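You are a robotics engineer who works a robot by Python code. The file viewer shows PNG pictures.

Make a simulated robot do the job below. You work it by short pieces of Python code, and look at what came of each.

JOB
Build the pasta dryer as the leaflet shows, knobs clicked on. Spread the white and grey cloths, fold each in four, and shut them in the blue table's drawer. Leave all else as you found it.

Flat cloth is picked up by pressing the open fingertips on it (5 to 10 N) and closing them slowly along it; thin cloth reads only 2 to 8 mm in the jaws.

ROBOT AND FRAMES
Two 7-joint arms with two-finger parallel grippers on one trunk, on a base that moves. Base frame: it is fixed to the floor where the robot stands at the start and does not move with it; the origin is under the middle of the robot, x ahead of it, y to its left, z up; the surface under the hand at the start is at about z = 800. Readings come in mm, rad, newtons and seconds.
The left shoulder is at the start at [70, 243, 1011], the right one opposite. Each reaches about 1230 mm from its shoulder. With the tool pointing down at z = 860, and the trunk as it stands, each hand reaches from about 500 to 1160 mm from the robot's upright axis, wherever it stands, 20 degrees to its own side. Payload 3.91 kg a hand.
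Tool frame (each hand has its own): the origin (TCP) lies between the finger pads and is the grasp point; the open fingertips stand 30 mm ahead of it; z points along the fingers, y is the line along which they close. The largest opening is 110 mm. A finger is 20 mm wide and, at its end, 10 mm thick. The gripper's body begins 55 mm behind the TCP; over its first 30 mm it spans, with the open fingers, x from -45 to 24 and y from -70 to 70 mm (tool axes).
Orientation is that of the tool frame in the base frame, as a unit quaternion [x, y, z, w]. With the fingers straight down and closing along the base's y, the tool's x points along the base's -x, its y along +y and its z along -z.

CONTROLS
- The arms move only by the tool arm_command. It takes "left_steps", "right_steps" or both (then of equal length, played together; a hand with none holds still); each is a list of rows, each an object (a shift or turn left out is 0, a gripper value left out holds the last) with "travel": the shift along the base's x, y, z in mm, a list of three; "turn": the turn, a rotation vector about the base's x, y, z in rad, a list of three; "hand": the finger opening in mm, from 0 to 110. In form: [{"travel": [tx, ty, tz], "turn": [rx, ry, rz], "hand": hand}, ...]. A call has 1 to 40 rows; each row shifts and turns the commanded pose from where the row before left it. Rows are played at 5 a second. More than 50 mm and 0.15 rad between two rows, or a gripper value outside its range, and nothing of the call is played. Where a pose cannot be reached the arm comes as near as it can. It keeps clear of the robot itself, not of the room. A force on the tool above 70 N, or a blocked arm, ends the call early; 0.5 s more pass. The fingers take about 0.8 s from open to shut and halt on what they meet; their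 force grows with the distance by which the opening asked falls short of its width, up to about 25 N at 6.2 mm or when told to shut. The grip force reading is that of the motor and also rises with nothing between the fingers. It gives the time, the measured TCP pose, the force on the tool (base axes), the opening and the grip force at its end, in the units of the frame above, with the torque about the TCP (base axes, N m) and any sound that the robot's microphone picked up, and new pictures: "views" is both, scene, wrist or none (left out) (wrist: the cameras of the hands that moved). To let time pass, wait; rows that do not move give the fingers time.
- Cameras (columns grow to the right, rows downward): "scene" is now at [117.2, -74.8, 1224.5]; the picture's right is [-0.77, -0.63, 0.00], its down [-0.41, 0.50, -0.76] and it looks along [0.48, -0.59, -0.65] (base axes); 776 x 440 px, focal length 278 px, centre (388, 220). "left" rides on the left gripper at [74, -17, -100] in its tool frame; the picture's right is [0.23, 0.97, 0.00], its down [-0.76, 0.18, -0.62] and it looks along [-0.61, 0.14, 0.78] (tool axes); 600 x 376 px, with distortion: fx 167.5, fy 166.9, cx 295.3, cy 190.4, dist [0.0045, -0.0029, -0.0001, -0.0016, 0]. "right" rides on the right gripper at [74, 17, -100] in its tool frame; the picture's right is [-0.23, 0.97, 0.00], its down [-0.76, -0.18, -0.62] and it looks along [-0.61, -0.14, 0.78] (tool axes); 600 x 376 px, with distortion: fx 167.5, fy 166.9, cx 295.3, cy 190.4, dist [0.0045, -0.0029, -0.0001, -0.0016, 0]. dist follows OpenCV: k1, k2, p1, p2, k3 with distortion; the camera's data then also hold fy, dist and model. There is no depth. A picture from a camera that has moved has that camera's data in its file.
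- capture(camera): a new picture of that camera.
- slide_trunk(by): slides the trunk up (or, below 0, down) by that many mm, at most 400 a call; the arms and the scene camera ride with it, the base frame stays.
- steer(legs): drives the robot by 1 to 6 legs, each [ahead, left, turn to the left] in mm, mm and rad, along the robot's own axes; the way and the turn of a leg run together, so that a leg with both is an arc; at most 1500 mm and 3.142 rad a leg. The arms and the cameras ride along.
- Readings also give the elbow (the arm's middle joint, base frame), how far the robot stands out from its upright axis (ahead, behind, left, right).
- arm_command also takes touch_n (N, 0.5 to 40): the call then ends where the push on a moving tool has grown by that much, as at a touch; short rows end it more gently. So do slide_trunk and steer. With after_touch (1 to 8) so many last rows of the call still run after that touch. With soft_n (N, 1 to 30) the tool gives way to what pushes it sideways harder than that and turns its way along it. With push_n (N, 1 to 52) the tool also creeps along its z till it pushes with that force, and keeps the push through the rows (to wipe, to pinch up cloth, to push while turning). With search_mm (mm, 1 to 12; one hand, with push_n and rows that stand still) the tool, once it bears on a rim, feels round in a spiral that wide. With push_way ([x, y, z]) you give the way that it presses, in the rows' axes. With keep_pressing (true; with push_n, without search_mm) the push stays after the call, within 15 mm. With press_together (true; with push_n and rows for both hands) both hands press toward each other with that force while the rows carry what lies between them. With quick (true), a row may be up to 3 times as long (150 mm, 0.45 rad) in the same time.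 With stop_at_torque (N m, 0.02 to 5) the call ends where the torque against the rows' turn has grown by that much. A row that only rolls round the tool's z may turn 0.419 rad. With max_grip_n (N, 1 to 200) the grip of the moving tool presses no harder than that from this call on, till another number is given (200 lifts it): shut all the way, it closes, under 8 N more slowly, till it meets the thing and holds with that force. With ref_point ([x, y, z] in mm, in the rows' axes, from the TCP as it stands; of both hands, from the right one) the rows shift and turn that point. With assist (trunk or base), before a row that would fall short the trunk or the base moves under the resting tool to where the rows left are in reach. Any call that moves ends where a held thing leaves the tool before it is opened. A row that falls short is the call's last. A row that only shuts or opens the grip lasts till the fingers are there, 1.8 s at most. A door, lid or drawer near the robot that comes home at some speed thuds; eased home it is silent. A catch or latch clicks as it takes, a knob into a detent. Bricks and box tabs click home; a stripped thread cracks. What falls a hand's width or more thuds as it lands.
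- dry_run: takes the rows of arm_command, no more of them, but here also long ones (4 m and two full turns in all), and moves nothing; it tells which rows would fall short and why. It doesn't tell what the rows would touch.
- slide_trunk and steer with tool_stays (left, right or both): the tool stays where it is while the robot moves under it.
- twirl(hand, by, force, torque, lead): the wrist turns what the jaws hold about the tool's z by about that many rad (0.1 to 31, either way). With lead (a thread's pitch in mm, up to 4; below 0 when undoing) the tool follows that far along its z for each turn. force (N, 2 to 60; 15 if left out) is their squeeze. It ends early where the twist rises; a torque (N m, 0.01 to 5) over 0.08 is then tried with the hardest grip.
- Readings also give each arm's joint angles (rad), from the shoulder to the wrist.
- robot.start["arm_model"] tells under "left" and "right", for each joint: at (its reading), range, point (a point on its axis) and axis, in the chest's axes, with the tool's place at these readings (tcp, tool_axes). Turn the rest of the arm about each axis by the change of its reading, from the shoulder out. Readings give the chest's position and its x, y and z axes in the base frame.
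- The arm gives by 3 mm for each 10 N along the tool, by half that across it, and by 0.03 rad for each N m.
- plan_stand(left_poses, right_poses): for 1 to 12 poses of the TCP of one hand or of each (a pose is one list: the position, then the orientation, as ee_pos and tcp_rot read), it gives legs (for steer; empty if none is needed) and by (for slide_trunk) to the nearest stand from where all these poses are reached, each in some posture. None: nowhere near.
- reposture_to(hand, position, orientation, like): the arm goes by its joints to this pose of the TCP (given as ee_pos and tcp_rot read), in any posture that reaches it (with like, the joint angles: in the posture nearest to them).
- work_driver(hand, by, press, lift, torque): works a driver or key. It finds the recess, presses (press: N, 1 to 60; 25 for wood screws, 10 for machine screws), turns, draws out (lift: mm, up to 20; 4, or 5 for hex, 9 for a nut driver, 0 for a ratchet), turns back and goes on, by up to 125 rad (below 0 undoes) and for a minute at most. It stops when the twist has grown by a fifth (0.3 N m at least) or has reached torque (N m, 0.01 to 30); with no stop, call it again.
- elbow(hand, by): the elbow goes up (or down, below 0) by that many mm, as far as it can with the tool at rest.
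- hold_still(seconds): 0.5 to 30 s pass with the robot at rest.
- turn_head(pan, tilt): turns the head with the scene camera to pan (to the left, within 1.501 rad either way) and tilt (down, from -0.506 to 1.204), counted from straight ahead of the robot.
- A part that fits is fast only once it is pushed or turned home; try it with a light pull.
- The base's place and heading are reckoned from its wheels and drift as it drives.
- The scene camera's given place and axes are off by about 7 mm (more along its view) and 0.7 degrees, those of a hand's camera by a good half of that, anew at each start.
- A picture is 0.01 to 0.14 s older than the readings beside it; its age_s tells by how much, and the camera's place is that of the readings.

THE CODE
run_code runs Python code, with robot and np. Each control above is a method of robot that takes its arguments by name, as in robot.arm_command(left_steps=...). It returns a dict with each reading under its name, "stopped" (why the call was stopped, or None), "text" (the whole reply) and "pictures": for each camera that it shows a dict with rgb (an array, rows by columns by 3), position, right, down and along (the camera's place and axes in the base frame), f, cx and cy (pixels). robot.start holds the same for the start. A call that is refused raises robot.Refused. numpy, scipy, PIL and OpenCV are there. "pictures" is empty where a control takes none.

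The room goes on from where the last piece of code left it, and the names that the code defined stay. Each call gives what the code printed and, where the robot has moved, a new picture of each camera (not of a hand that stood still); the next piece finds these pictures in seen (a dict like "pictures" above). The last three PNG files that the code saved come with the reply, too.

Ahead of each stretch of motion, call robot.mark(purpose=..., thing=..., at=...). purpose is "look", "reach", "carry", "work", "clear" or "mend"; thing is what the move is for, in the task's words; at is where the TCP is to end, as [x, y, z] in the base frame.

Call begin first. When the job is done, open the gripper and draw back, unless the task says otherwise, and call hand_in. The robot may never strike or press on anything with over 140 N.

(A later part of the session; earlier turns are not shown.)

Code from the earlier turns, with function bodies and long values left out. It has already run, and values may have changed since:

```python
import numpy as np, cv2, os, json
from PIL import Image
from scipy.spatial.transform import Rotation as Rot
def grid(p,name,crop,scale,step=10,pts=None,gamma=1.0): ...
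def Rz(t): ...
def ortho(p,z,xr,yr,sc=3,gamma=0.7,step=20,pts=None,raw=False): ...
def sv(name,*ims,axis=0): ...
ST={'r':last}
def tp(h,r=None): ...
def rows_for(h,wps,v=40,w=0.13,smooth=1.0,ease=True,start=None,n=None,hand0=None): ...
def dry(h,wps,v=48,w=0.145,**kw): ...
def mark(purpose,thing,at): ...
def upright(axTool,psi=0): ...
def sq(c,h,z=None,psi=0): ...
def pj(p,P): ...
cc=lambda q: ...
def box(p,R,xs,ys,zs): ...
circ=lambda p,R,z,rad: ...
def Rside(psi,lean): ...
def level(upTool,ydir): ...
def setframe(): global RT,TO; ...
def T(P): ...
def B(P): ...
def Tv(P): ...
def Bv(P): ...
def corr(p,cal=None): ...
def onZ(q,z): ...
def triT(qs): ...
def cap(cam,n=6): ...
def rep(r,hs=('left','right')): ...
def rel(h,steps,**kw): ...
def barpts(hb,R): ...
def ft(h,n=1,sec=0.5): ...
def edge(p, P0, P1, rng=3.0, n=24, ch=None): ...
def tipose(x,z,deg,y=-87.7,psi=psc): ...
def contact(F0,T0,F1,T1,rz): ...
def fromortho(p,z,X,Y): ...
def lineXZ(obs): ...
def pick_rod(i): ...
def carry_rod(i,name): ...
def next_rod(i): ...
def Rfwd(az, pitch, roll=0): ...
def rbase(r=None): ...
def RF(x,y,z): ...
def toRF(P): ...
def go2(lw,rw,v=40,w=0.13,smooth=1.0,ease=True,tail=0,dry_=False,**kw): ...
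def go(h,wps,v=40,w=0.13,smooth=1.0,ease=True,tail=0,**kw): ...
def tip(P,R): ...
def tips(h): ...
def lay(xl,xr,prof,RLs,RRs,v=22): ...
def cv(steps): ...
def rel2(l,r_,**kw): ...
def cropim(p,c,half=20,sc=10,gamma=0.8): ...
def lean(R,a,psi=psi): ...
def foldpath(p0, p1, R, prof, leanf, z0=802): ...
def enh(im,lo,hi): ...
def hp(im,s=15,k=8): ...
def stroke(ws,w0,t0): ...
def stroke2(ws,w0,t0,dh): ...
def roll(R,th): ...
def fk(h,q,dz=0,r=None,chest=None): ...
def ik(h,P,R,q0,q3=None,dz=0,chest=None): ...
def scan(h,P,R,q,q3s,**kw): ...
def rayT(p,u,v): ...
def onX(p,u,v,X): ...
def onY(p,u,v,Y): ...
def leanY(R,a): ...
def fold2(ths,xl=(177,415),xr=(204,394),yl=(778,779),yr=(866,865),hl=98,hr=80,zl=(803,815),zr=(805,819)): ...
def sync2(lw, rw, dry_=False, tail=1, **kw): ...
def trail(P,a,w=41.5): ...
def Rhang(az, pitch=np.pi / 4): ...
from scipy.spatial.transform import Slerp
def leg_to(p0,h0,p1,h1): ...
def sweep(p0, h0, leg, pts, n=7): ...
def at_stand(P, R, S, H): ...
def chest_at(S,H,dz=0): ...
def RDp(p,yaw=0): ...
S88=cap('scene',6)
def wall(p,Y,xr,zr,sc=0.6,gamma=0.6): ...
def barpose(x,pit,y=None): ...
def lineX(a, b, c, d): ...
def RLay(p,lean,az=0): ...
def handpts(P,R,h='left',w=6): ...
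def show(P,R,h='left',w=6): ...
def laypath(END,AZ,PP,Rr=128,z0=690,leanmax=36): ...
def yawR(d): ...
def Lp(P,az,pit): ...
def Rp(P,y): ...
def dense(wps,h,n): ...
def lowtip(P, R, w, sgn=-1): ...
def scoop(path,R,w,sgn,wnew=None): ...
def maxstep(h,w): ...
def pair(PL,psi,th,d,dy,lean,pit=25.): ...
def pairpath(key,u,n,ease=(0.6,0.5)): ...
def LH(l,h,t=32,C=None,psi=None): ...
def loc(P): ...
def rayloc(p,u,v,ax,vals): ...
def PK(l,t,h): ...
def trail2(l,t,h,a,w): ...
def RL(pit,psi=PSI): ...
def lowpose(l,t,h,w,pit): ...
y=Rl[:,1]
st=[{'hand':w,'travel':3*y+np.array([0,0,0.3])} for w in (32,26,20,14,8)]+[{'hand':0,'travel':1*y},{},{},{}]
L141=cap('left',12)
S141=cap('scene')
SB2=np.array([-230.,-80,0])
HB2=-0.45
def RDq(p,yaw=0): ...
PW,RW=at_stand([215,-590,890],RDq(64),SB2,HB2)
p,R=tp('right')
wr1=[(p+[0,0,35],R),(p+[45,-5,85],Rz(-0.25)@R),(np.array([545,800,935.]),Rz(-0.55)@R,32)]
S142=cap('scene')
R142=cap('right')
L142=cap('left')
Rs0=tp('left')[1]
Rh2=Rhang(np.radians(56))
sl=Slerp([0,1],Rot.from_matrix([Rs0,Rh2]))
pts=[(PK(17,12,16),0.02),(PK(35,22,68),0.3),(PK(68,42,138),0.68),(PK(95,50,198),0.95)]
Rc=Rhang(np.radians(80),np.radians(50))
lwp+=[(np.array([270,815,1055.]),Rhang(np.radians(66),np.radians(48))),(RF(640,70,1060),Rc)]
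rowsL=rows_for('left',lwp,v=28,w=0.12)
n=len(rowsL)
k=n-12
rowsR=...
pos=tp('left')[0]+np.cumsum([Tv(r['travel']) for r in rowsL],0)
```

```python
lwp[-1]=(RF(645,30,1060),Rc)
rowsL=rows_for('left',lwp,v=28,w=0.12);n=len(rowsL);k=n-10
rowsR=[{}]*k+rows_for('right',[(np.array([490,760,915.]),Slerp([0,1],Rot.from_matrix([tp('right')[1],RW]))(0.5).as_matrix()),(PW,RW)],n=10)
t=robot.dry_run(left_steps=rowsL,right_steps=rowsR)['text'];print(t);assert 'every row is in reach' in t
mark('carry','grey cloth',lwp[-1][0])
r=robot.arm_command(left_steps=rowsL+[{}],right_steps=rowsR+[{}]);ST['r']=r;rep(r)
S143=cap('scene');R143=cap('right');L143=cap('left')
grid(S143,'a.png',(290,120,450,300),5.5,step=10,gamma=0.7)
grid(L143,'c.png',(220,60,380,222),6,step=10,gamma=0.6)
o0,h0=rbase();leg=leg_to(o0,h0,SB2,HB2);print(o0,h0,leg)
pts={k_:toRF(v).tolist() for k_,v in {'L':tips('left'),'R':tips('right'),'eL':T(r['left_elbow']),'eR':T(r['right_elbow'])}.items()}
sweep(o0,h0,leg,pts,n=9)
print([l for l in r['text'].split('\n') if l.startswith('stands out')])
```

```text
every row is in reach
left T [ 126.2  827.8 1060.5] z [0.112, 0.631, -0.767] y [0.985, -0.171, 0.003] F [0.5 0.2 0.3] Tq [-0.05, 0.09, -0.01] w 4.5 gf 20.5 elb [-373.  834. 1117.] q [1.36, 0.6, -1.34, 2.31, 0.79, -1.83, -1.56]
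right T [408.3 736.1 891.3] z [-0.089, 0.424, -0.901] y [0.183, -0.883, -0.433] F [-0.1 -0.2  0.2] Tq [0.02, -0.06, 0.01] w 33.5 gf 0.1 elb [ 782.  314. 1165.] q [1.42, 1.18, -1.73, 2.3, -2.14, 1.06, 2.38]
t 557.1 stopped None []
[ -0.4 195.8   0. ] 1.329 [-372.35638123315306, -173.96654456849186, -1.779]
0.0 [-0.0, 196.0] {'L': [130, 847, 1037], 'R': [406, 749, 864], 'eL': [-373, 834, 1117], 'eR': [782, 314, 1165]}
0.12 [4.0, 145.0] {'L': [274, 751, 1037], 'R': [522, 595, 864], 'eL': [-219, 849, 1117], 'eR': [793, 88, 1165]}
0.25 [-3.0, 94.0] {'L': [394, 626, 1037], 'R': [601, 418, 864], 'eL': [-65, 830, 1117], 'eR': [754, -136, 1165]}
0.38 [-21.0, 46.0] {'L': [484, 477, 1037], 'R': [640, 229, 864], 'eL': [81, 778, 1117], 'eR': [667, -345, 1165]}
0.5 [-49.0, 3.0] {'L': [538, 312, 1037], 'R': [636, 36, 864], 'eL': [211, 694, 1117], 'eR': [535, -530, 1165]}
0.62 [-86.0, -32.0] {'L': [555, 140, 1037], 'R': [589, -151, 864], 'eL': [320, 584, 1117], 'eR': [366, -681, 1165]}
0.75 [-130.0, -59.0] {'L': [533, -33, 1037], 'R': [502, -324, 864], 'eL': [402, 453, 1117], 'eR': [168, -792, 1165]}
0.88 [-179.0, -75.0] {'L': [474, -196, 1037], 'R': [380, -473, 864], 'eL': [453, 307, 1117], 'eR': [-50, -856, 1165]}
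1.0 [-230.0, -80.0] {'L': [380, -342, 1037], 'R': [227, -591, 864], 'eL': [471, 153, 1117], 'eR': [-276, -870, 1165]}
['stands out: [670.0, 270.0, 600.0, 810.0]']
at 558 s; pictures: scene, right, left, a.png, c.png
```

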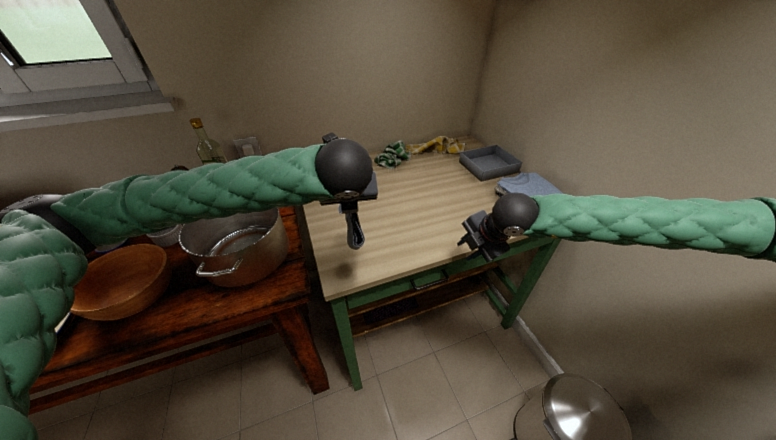

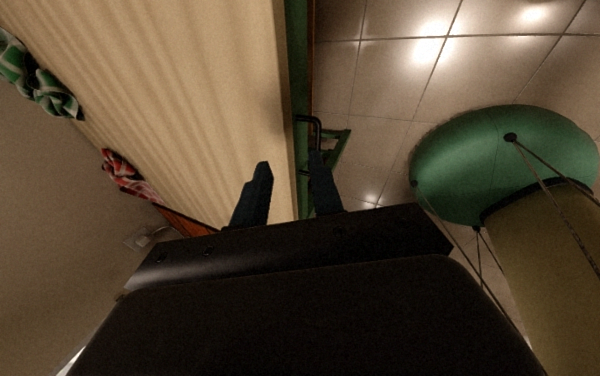

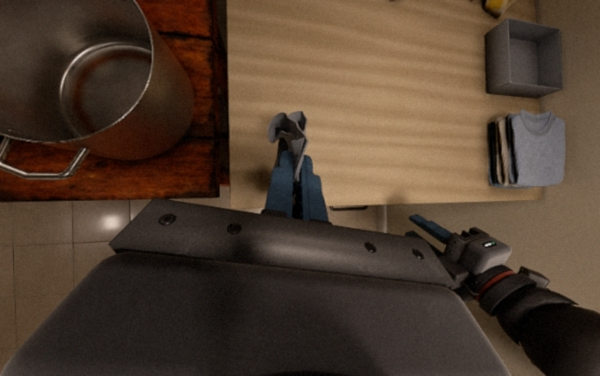

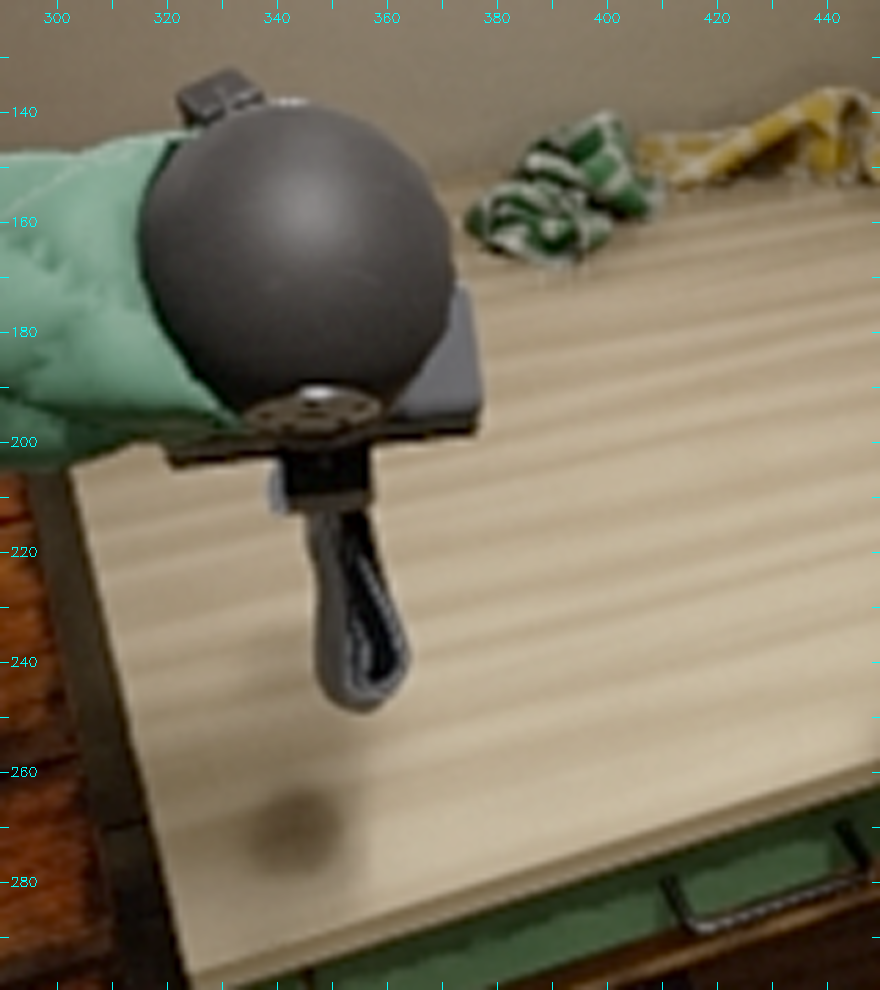

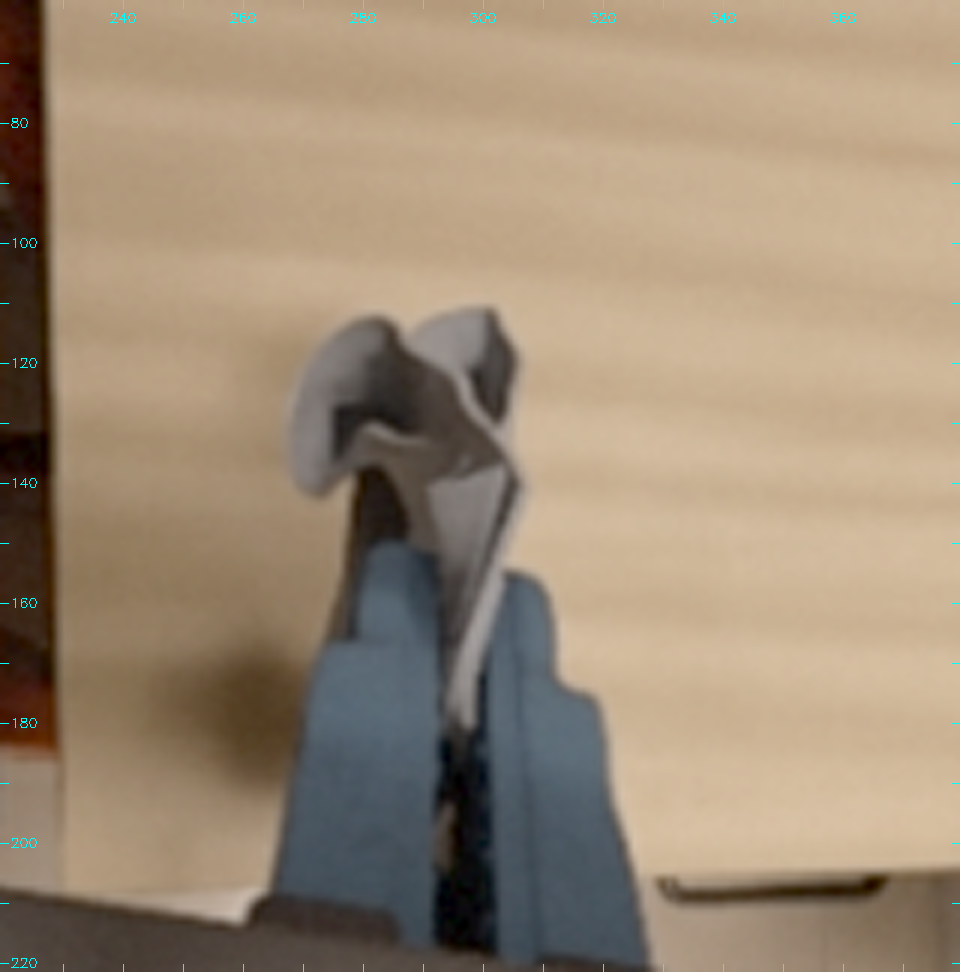

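```python
M1=np.array([-190.,-5,0]);H1=0.8
leg1=leg_to(o0,h0,M1,H1);leg2=leg_to(M1,H1,SB2,HB2);print(leg1,leg2)
sweep(o0,h0,leg1,pts,n=4);sweep(M1,H1,leg2,pts,n=8)
print(S88['st']['robot x, y, heading'],rbase(S88['st']),T(S88['st']['right_elbow']).round())
```

```text
[-270.736346284995, 69.24527643440452, -0.5289999999999999] [-56.02398769966356, -71.4519704753144, -1.25]
0.0 [-0.0, 196.0] {'L': [130, 847, 1037], 'R': [406, 749, 864], 'eL': [-373, 834, 1117], 'eR': [782, 314, 1165]}
0.33 [-51.0, 118.0] {'L': [191, 736, 1037], 'R': [445, 591, 864], 'eL': [-306, 811, 1117], 'eR': [740, 97, 1165]}
0.67 [-115.0, 50.0] {'L': [232, 616, 1037], 'R': [457, 429, 864], 'eL': [-245, 778, 1117], 'eR': [660, -109, 1165]}
1.0 [-190.0, -5.0] {'L': [251, 491, 1037], 'R': [440, 268, 864], 'eL': [-190, 734, 1117], 'eR': [545, -298, 1165]}
0.0 [-190.0, -5.0] {'L': [251, 491, 1037], 'R': [440, 268, 864], 'eL': [-190, 734, 1117], 'eR': [545, -298, 1165]}
0.14 [-189.0, -18.0] {'L': [332, 392, 1037], 'R': [479, 138, 864], 'eL': [-58, 709, 1117], 'eR': [482, -436, 1165]}
0.29 [-191.0, -31.0] {'L': [395, 280, 1037], 'R': [494, 4, 864], 'eL': [67, 661, 1117], 'eR': [395, -562, 1165]}
0.43 [-195.0, -43.0] {'L': [437, 159, 1037], 'R': [485, -130, 864], 'eL': [182, 592, 1117], 'eR': [288, -670, 1165]}
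0.57 [-201.0, -55.0] {'L': [457, 32, 1037], 'R': [453, -261, 864], 'eL': [283, 503, 1117], 'eR': [163, -757, 1165]}
0.71 [-209.0, -65.0] {'L': [454, -97, 1037], 'R': [398, -384, 864], 'eL': [366, 398, 1117], 'eR': [24, -821, 1165]}
0.86 [-219.0, -73.0] {'L': [428, -222, 1037], 'R': [322, -495, 864], 'eL': [430, 280, 1117], 'eR': [-124, -859, 1165]}
1.0 [-230.0, -80.0] {'L': [380, -342, 1037], 'R': [227, -591, 864], 'eL': [471, 153, 1117], 'eR': [-276, -870, 1165]}
[-251.6, -16.3, -0.374] (array([-240.7,  -75.2,    0. ]), -0.136) [ -43. -839. 1134.]
at 558 s; pictures: none, as the robot has not moved
```

```python
SB2=np.array([-228.,-70,0]);HB2=-0.43
leg2=leg_to(M1,H1,SB2,HB2)
mark('carry','grey cloth',SB2+Rz(HB2)@toRF(tp('left')[0]))
r=robot.steer(legs=[leg1,leg2]);ST['r']=r;rep(r);print(rbase())
S144=cap('scene');R144=cap('right');L144=cap('left')
Image.fromarray((255*(S144['rgb']/255.)**0.75).astype(np.uint8)).resize((1552,880),Image.BICUBIC).save('a.png')
sv('b.png',(255*(L144['rgb']/255.)**0.7).astype(np.uint8),(255*(R144['rgb']/255.)**0.7).astype(np.uint8))
```

```text
left T [ 365.5 -321.  1059.8] z [0.597, -0.241, -0.766] y [-0.374, -0.928, 0.001] F [ 0.1 -0.7  0.1] Tq [0.1, 0.02, 0.08] w 4.5 gf 20.6 elb [ 477.  165. 1117.] q [1.36, 0.6, -1.35, 2.3, 0.79, -1.83, -1.56]
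right T [ 216.1 -576.4  891. ] z [0.433, -0.003, -0.901] y [-0.901, 0.009, -0.433] F [-0.2  0.6  0.1] Tq [-0.11, -0.03, -0.02] w 33.5 gf 0.0 elb [-275. -853. 1165.] q [1.42, 1.18, -1.73, 2.3, -2.14, 1.06, 2.38]
t 562.5 stopped None []
(array([-228.7,  -62.5,    0. ]), -0.46399999999999997)
at 564 s; pictures: scene, right, left, a.png, b.png
```

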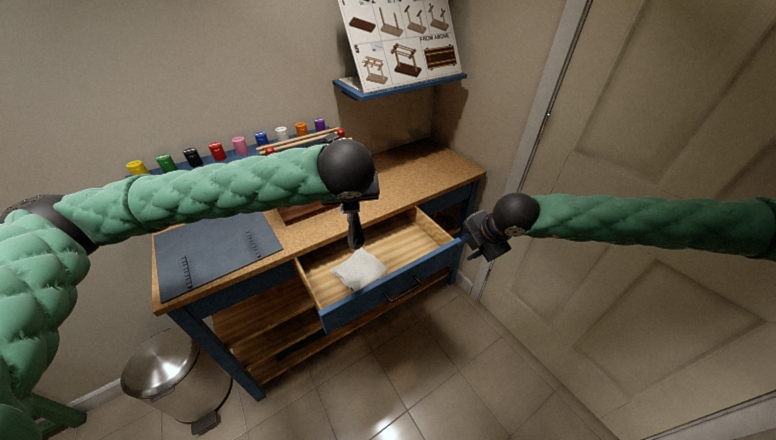

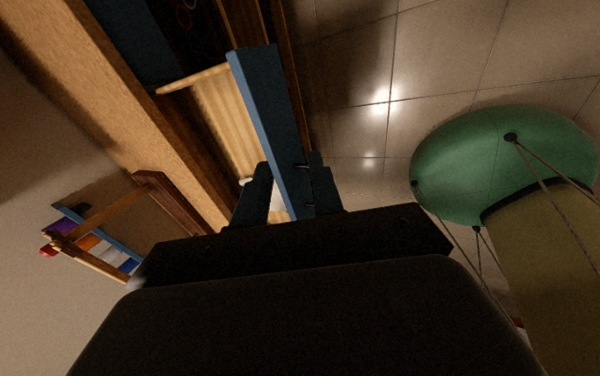

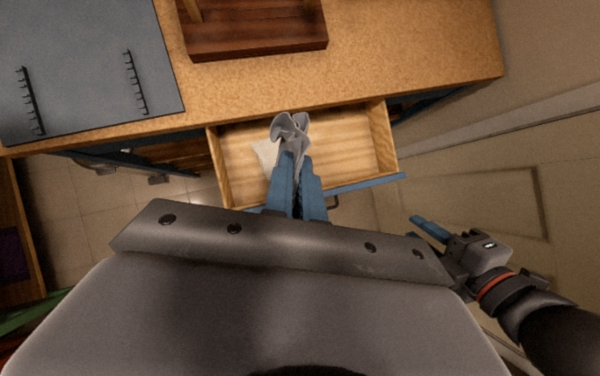

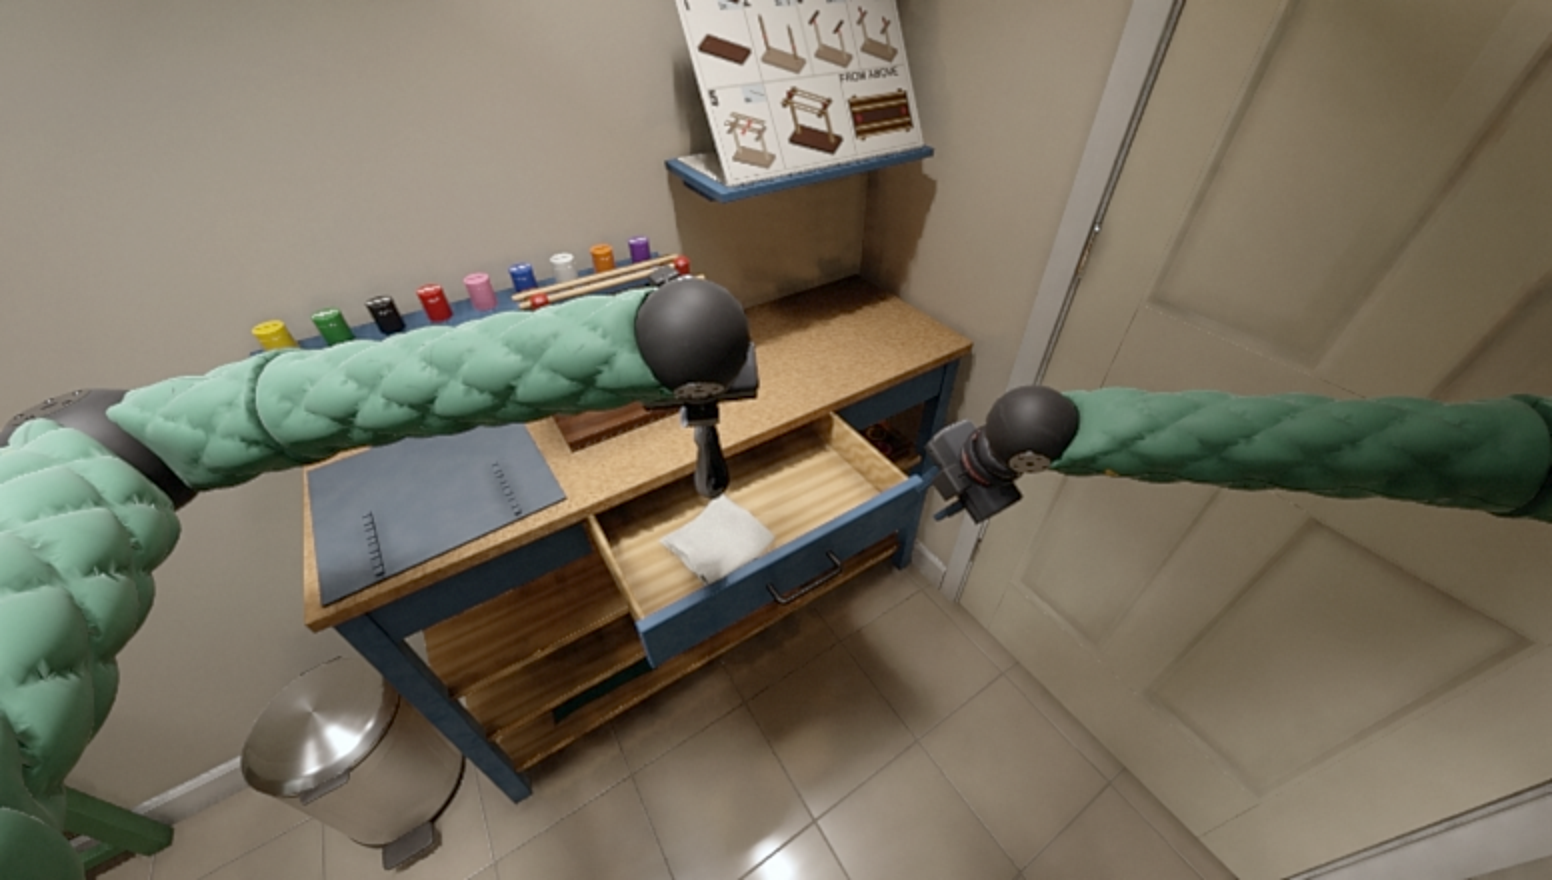

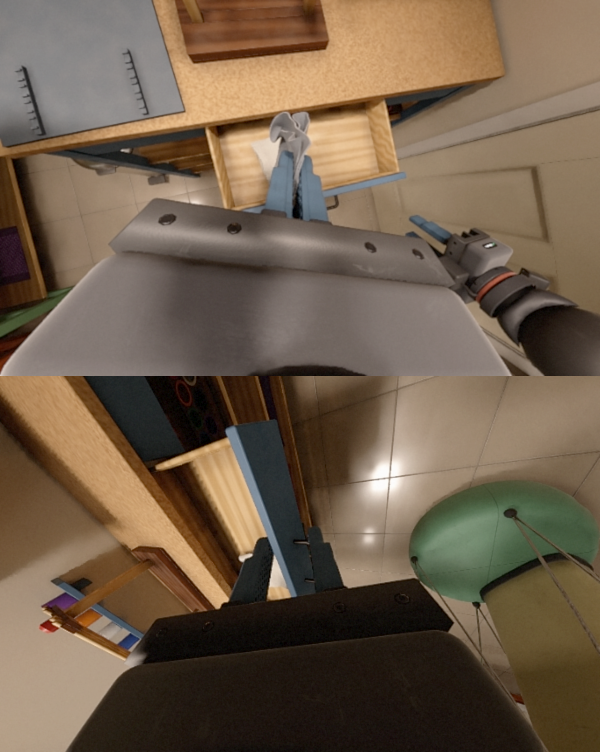

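```python
sv('a.png',ortho(S144,803,(480,700),(-720,-140),sc=2.3),ortho(L144,803,(480,700),(-720,-140),sc=2.3))
sv('b.png',ortho(S144,763,(280,560),(-720,-140),sc=2.0),ortho(L144,763,(280,560),(-720,-140),sc=2.0))
sv('c.png',ortho(S144,694,(330,600),(-720,-140),sc=2.0),ortho(L144,694,(330,600),(-720,-140),sc=2.0))
```

```text
at 564 s; pictures: a.png, b.png, c.png
```

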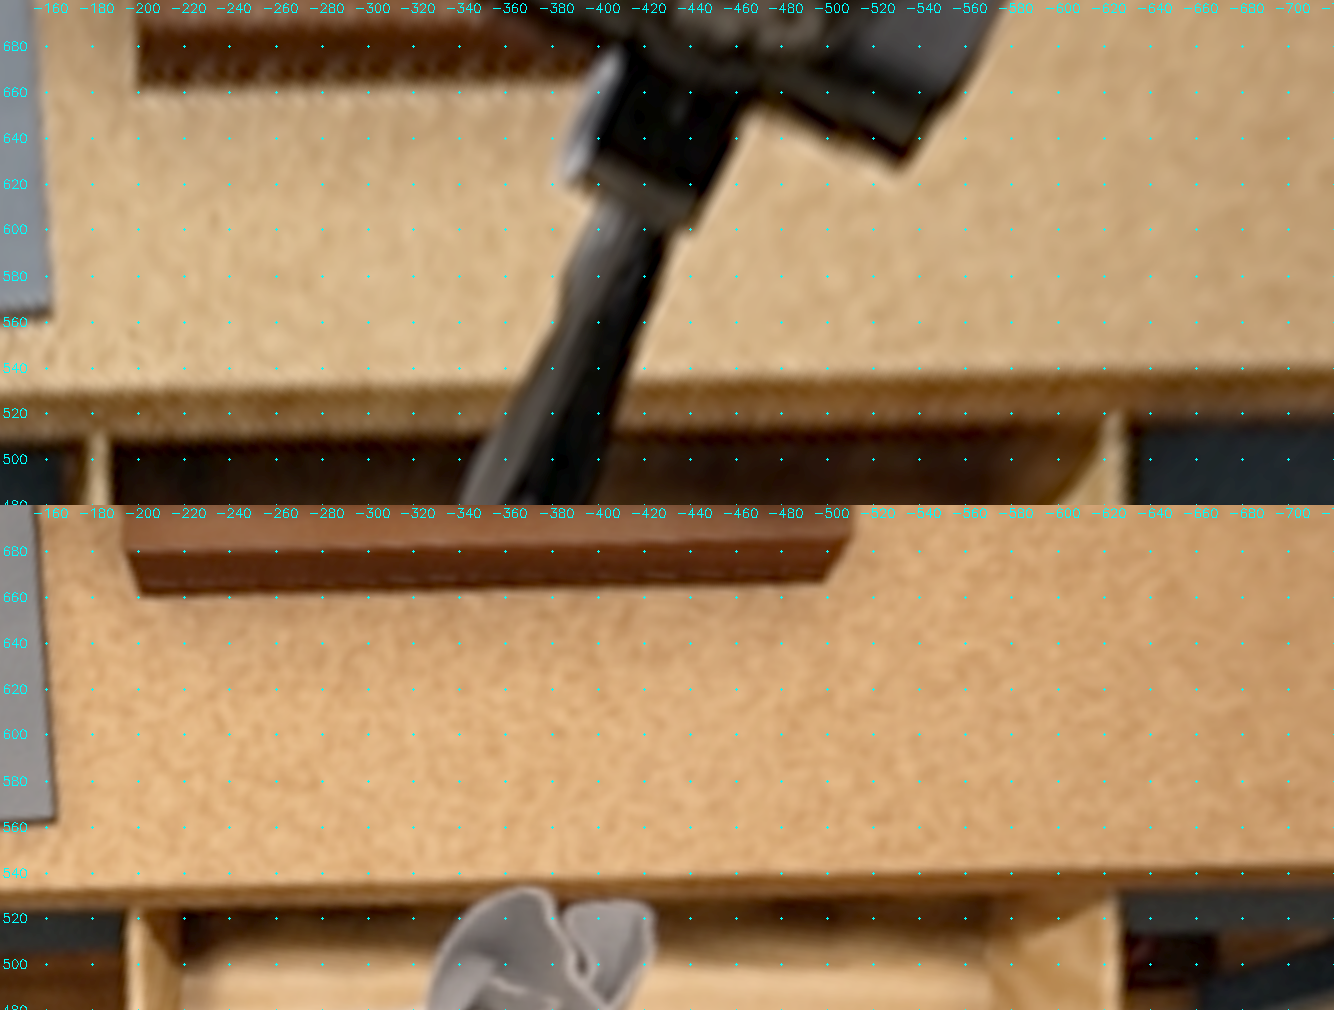

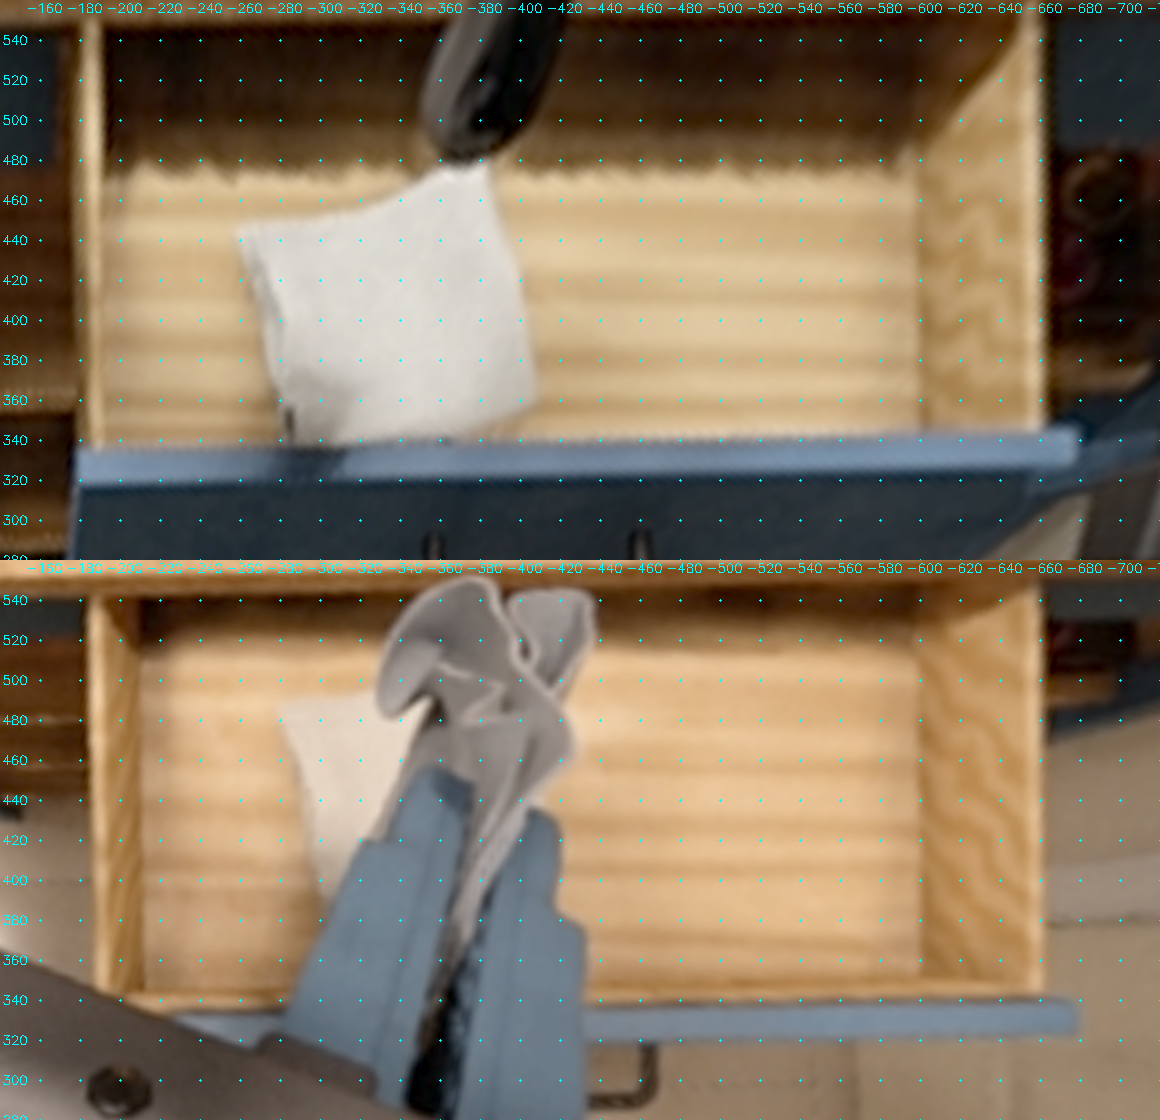

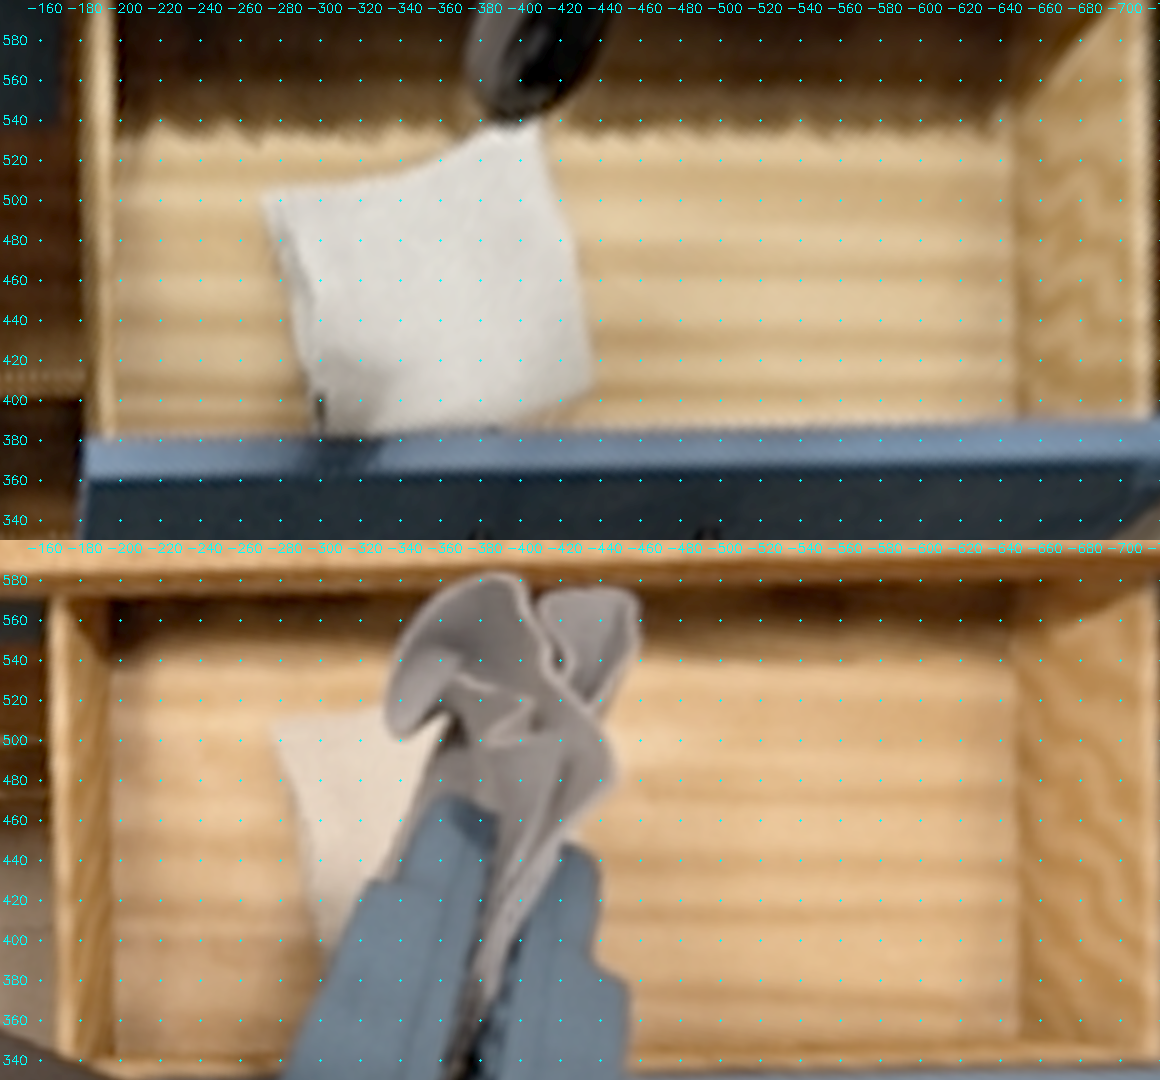

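```python
Rhov=RLay(68,0,-5);Phov=tip([466,-618,900],Rhov)
END=np.array([490.,-496,708]);LP=laypath(END,AZ=-5,PP=72,leanmax=20)
for P,R in [(Phov,Rhov)]+LP: print((P+30*R[:,2]).round());show(P,R)
wps=[(np.array([425,-500,1040.]),Rhang(np.radians(-12),np.radians(60))),(Phov,Rhov)]
dry('left',wps+LP)
mark('carry','grey cloth',LP[-1][0])
go('left',wps,v=30,tail=2)
print(tips('left'))
S145=cap('scene');R145=cap('right');L145=cap('left')
grid(S145,'a.png',(340,120,520,310),5,step=10,gamma=0.7)
grid(L145,'b.png',(160,40,440,230),3.6,step=10,gamma=0.7)
grid(R145,'c.png',(60,0,340,230),3.6,step=10,gamma=0.6)
```

```text
[ 466. -618.  900.]
TCP [455.0, -617.0, 928.0] {'cam': ([462, -623, 1025], [512, -583, 1072]), 'body': ([393, -675, 972], [459, -554, 1026]), 'box': ([370, -641, 964], [395, -580, 1013]), 'tips': ([456, -632, 896], [476, -604, 904])}
[ 479. -622.  818.]
TCP [470.0, -621.0, 847.0] {'cam': ([486, -627, 942], [535, -587, 987]), 'body': ([414, -679, 894], [478, -559, 946]), 'box': ([391, -645, 887], [412, -584, 937]), 'tips': ([468, -635, 815], [490, -608, 821])}
[ 482. -589.  813.]
TCP [473.0, -586.0, 842.0] {'cam': ([490, -585, 935], [538, -544, 982]), 'body': ([418, -640, 885], [482, -518, 945]), 'box': ([394, -608, 880], [415, -543, 934]), 'tips': ([471, -602, 810], [493, -575, 817])}
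[ 485. -554.  798.]
TCP [476.0, -549.0, 826.0] {'cam': ([494, -541, 916], [542, -498, 965]), 'body': ([421, -598, 865], [485, -476, 932]), 'box': ([398, -568, 862], [419, -500, 920]), 'tips': ([474, -567, 793], [496, -541, 803])}
[ 488. -524.  770.]
TCP [479.0, -517.0, 798.0] {'cam': ([498, -500, 884], [546, -456, 936]), 'body': ([425, -560, 832], [488, -438, 908]), 'box': ([402, -532, 831], [422, -462, 893]), 'tips': ([477, -537, 765], [498, -511, 776])}
[ 489. -504.  737.]
TCP [481.0, -495.0, 764.0] {'cam': ([501, -471, 845], [548, -426, 899]), 'body': ([427, -534, 793], [490, -411, 876]), 'box': ([404, -507, 794], [424, -434, 860]), 'tips': ([479, -517, 730], [500, -492, 744])}
[ 490. -496.  708.]
TCP [482.0, -485.0, 735.0] {'cam': ([502, -456, 812], [550, -409, 867]), 'body': ([429, -520, 760], [491, -397, 848]), 'box': ([405, -495, 762], [425, -420, 830]), 'tips': ([479, -508, 701], [501, -484, 715])}
15 every row is in reach
left T [ 454.1 -616.7  928.3] z [0.374, -0.032, -0.927] y [-0.085, -0.996, 0.0] F [ 0.1 -0.7  0.3] Tq [0.11, 0.03, 0.01] w 4.5 gf 20.2 elb [ 419. -104. 1079.] q [1.32, 0.08, -1.41, 1.39, 0.91, -1.67, -1.53]
t 567.5 stopped None []
[ 465.3 -617.7  900.5]
at 568 s; pictures: scene, left, a.png, b.png, c.png
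```

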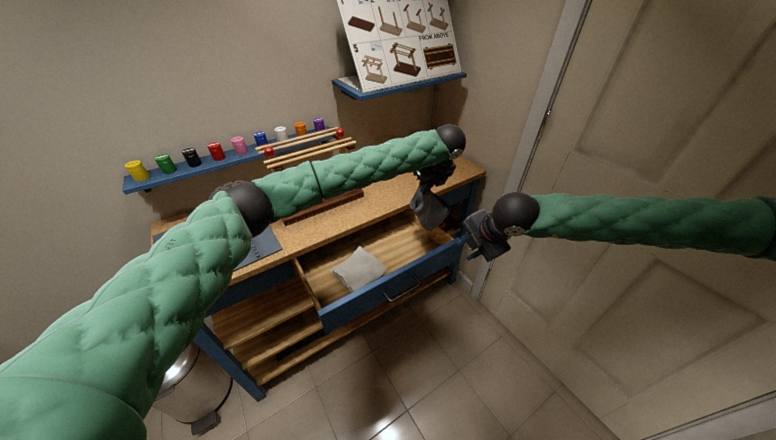

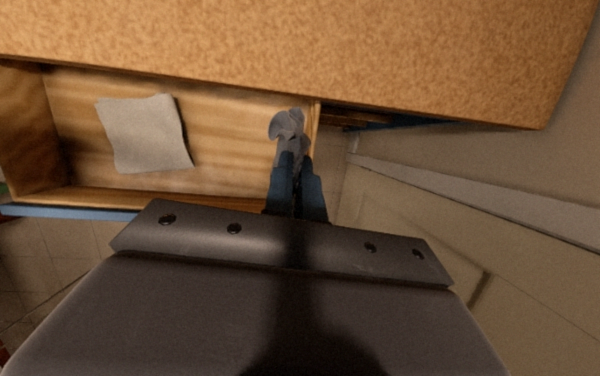

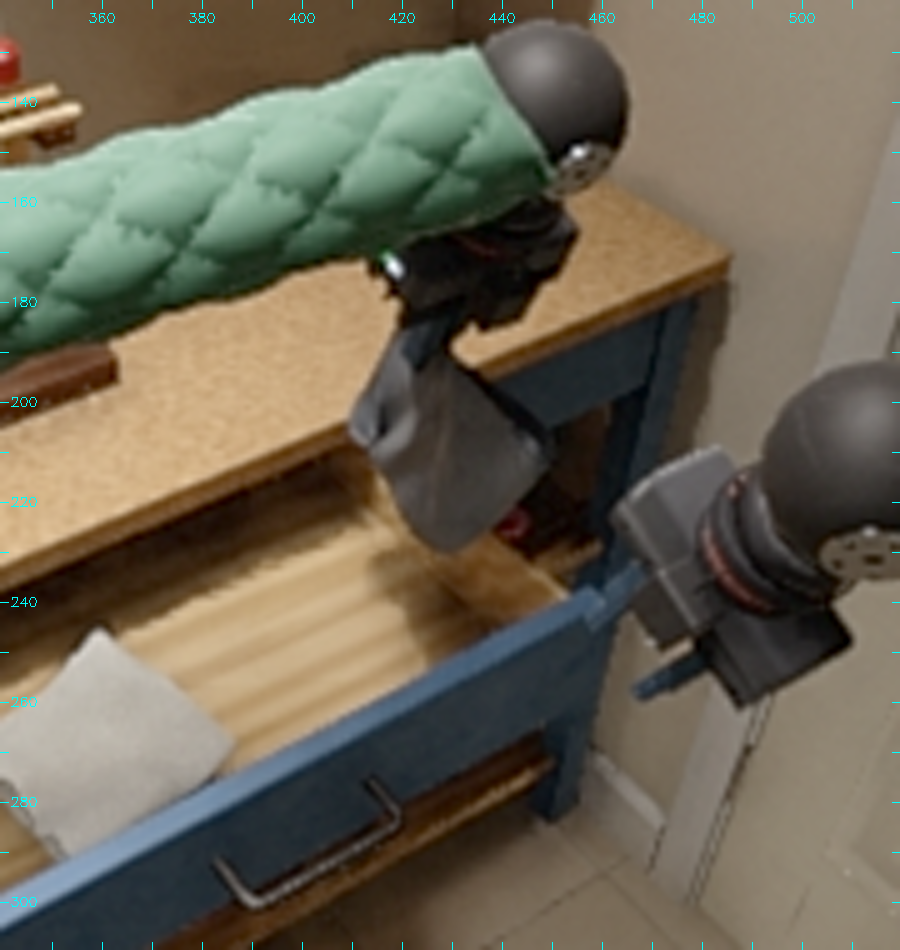

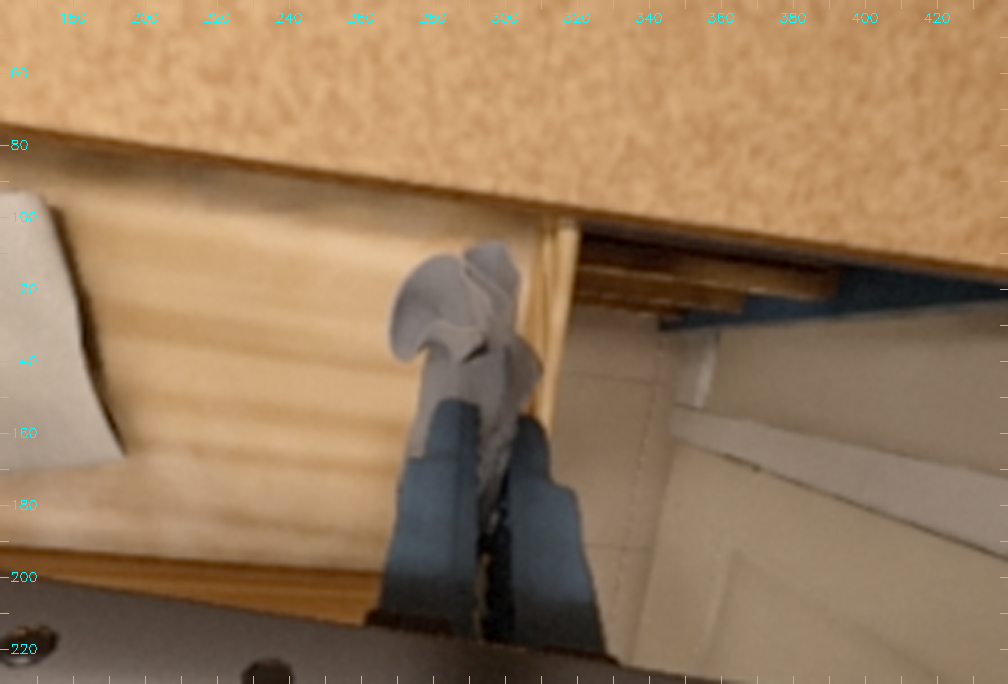

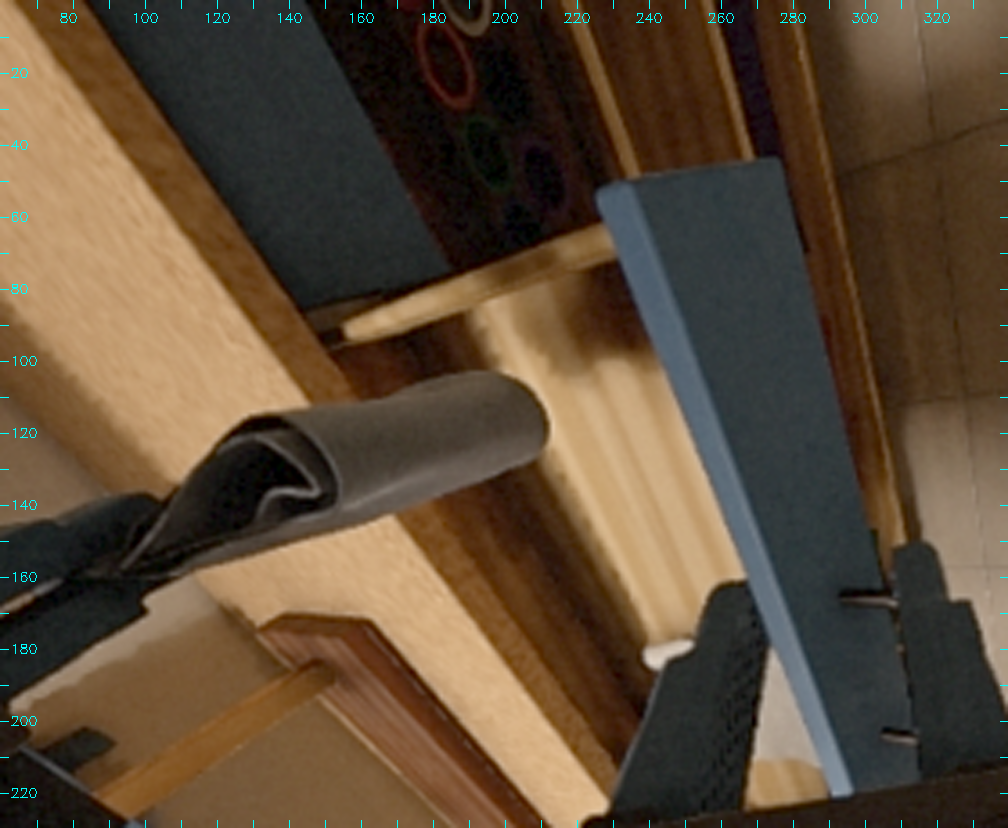

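```python
for qs in ([(S145,429,230),(R145,212,117)],[(S145,450,210.5),(R145,137,116)],[(S145,410,203),(L145,276,128)]):
    P,e=triT(qs);print(P.round(),[x.round(1).tolist() for x in e])
for px in ((196,102.5),(208,127),(136,115),(153,138)):
    o,d=rayT(R145,*px);print(px,[(o+d*(x-o[0])/d[0]).round().tolist() for x in (370,400,430)])
for px in ((310,147),(303,120),(268,130)): print(px,[onZ((L145,*px),z).round().tolist() for z in (760,800,840)])
print('wall top inner',[onZ((L145,*px),763).round().tolist() for px in ((315,105),(310,150))])
print('white',[onZ((L145,*px),692).round().tolist() for px in ((173,96),(184,140),(194,167))])
```

```text
[ 408. -605.  779.] [[0.0, 0.4], [-1.0, -0.0]]
[ 361. -638.  885.] [[0.2, -0.7], [3.3, 0.6]]
[ 497. -594.  840.] [[1.6, 0.2], [-3.5, -3.7]]
(196, 102.5) [[370.0, -632.0, 817.0], [400.0, -630.0, 796.0], [430.0, -628.0, 775.0]]
(208, 127) [[370.0, -602.0, 819.0], [400.0, -596.0, 798.0], [430.0, -590.0, 777.0]]
(136, 115) [[370.0, -640.0, 884.0], [400.0, -639.0, 872.0], [430.0, -638.0, 860.0]]
(153, 138) [[370.0, -617.0, 885.0], [400.0, -613.0, 873.0], [430.0, -608.0, 861.0]]
(310, 147) [[475.0, -655.0, 760.0], [476.0, -648.0, 800.0], [477.0, -640.0, 840.0]]
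(303, 120) [[515.0, -637.0, 760.0], [511.0, -632.0, 800.0], [506.0, -628.0, 840.0]]
(268, 130) [[493.0, -583.0, 760.0], [492.0, -586.0, 800.0], [490.0, -589.0, 840.0]]
wall top inner [[539.0, -652.0, 763.0], [470.0, -655.0, 763.0]]
white [[531.0, -408.0, 692.0], [456.0, -421.0, 692.0], [406.0, -437.0, 692.0]]
at 568 s; pictures: none, as the robot has not moved
```

```python
END=np.array([490.,-492,708]);LP=laypath(END,AZ=-5,PP=72,leanmax=20)
pre=[(tip([474,-618,850],RLay(71,0,-5)),RLay(71,0,-5))]
go('left',pre+LP[:-1],v=16,smooth=0.8,tail=1)
print(tips('left'))
S146=cap('scene');R146=cap('right');L146=cap('left')
grid(S146,'a.png',(330,170,490,300),6,step=10,gamma=0.7)
sv('b.png',ortho(L146,696,(340,580),(-680,-380),sc=2.2),ortho(S146,696,(340,580),(-680,-380),sc=2.2),axis=1)
grid(L146,'c.png',(160,40,500,230),3,step=10,gamma=0.7)
```

```text
left T [ 480.8 -490.9  764. ] z [0.282, -0.295, -0.913] y [-0.085, -0.956, 0.282] F [ 0.1 -0.5  0.5] Tq [0.14, 0.0, 0.01] w 4.5 gf 21.1 elb [426.  71. 965.] q [1.07, 0.39, -1.4, 1.61, 0.78, -1.28, -1.49]
t 571.7 stopped None []
[ 489.3 -499.7  736.6]
at 572 s; pictures: scene, left, a.png, b.png, c.png
```

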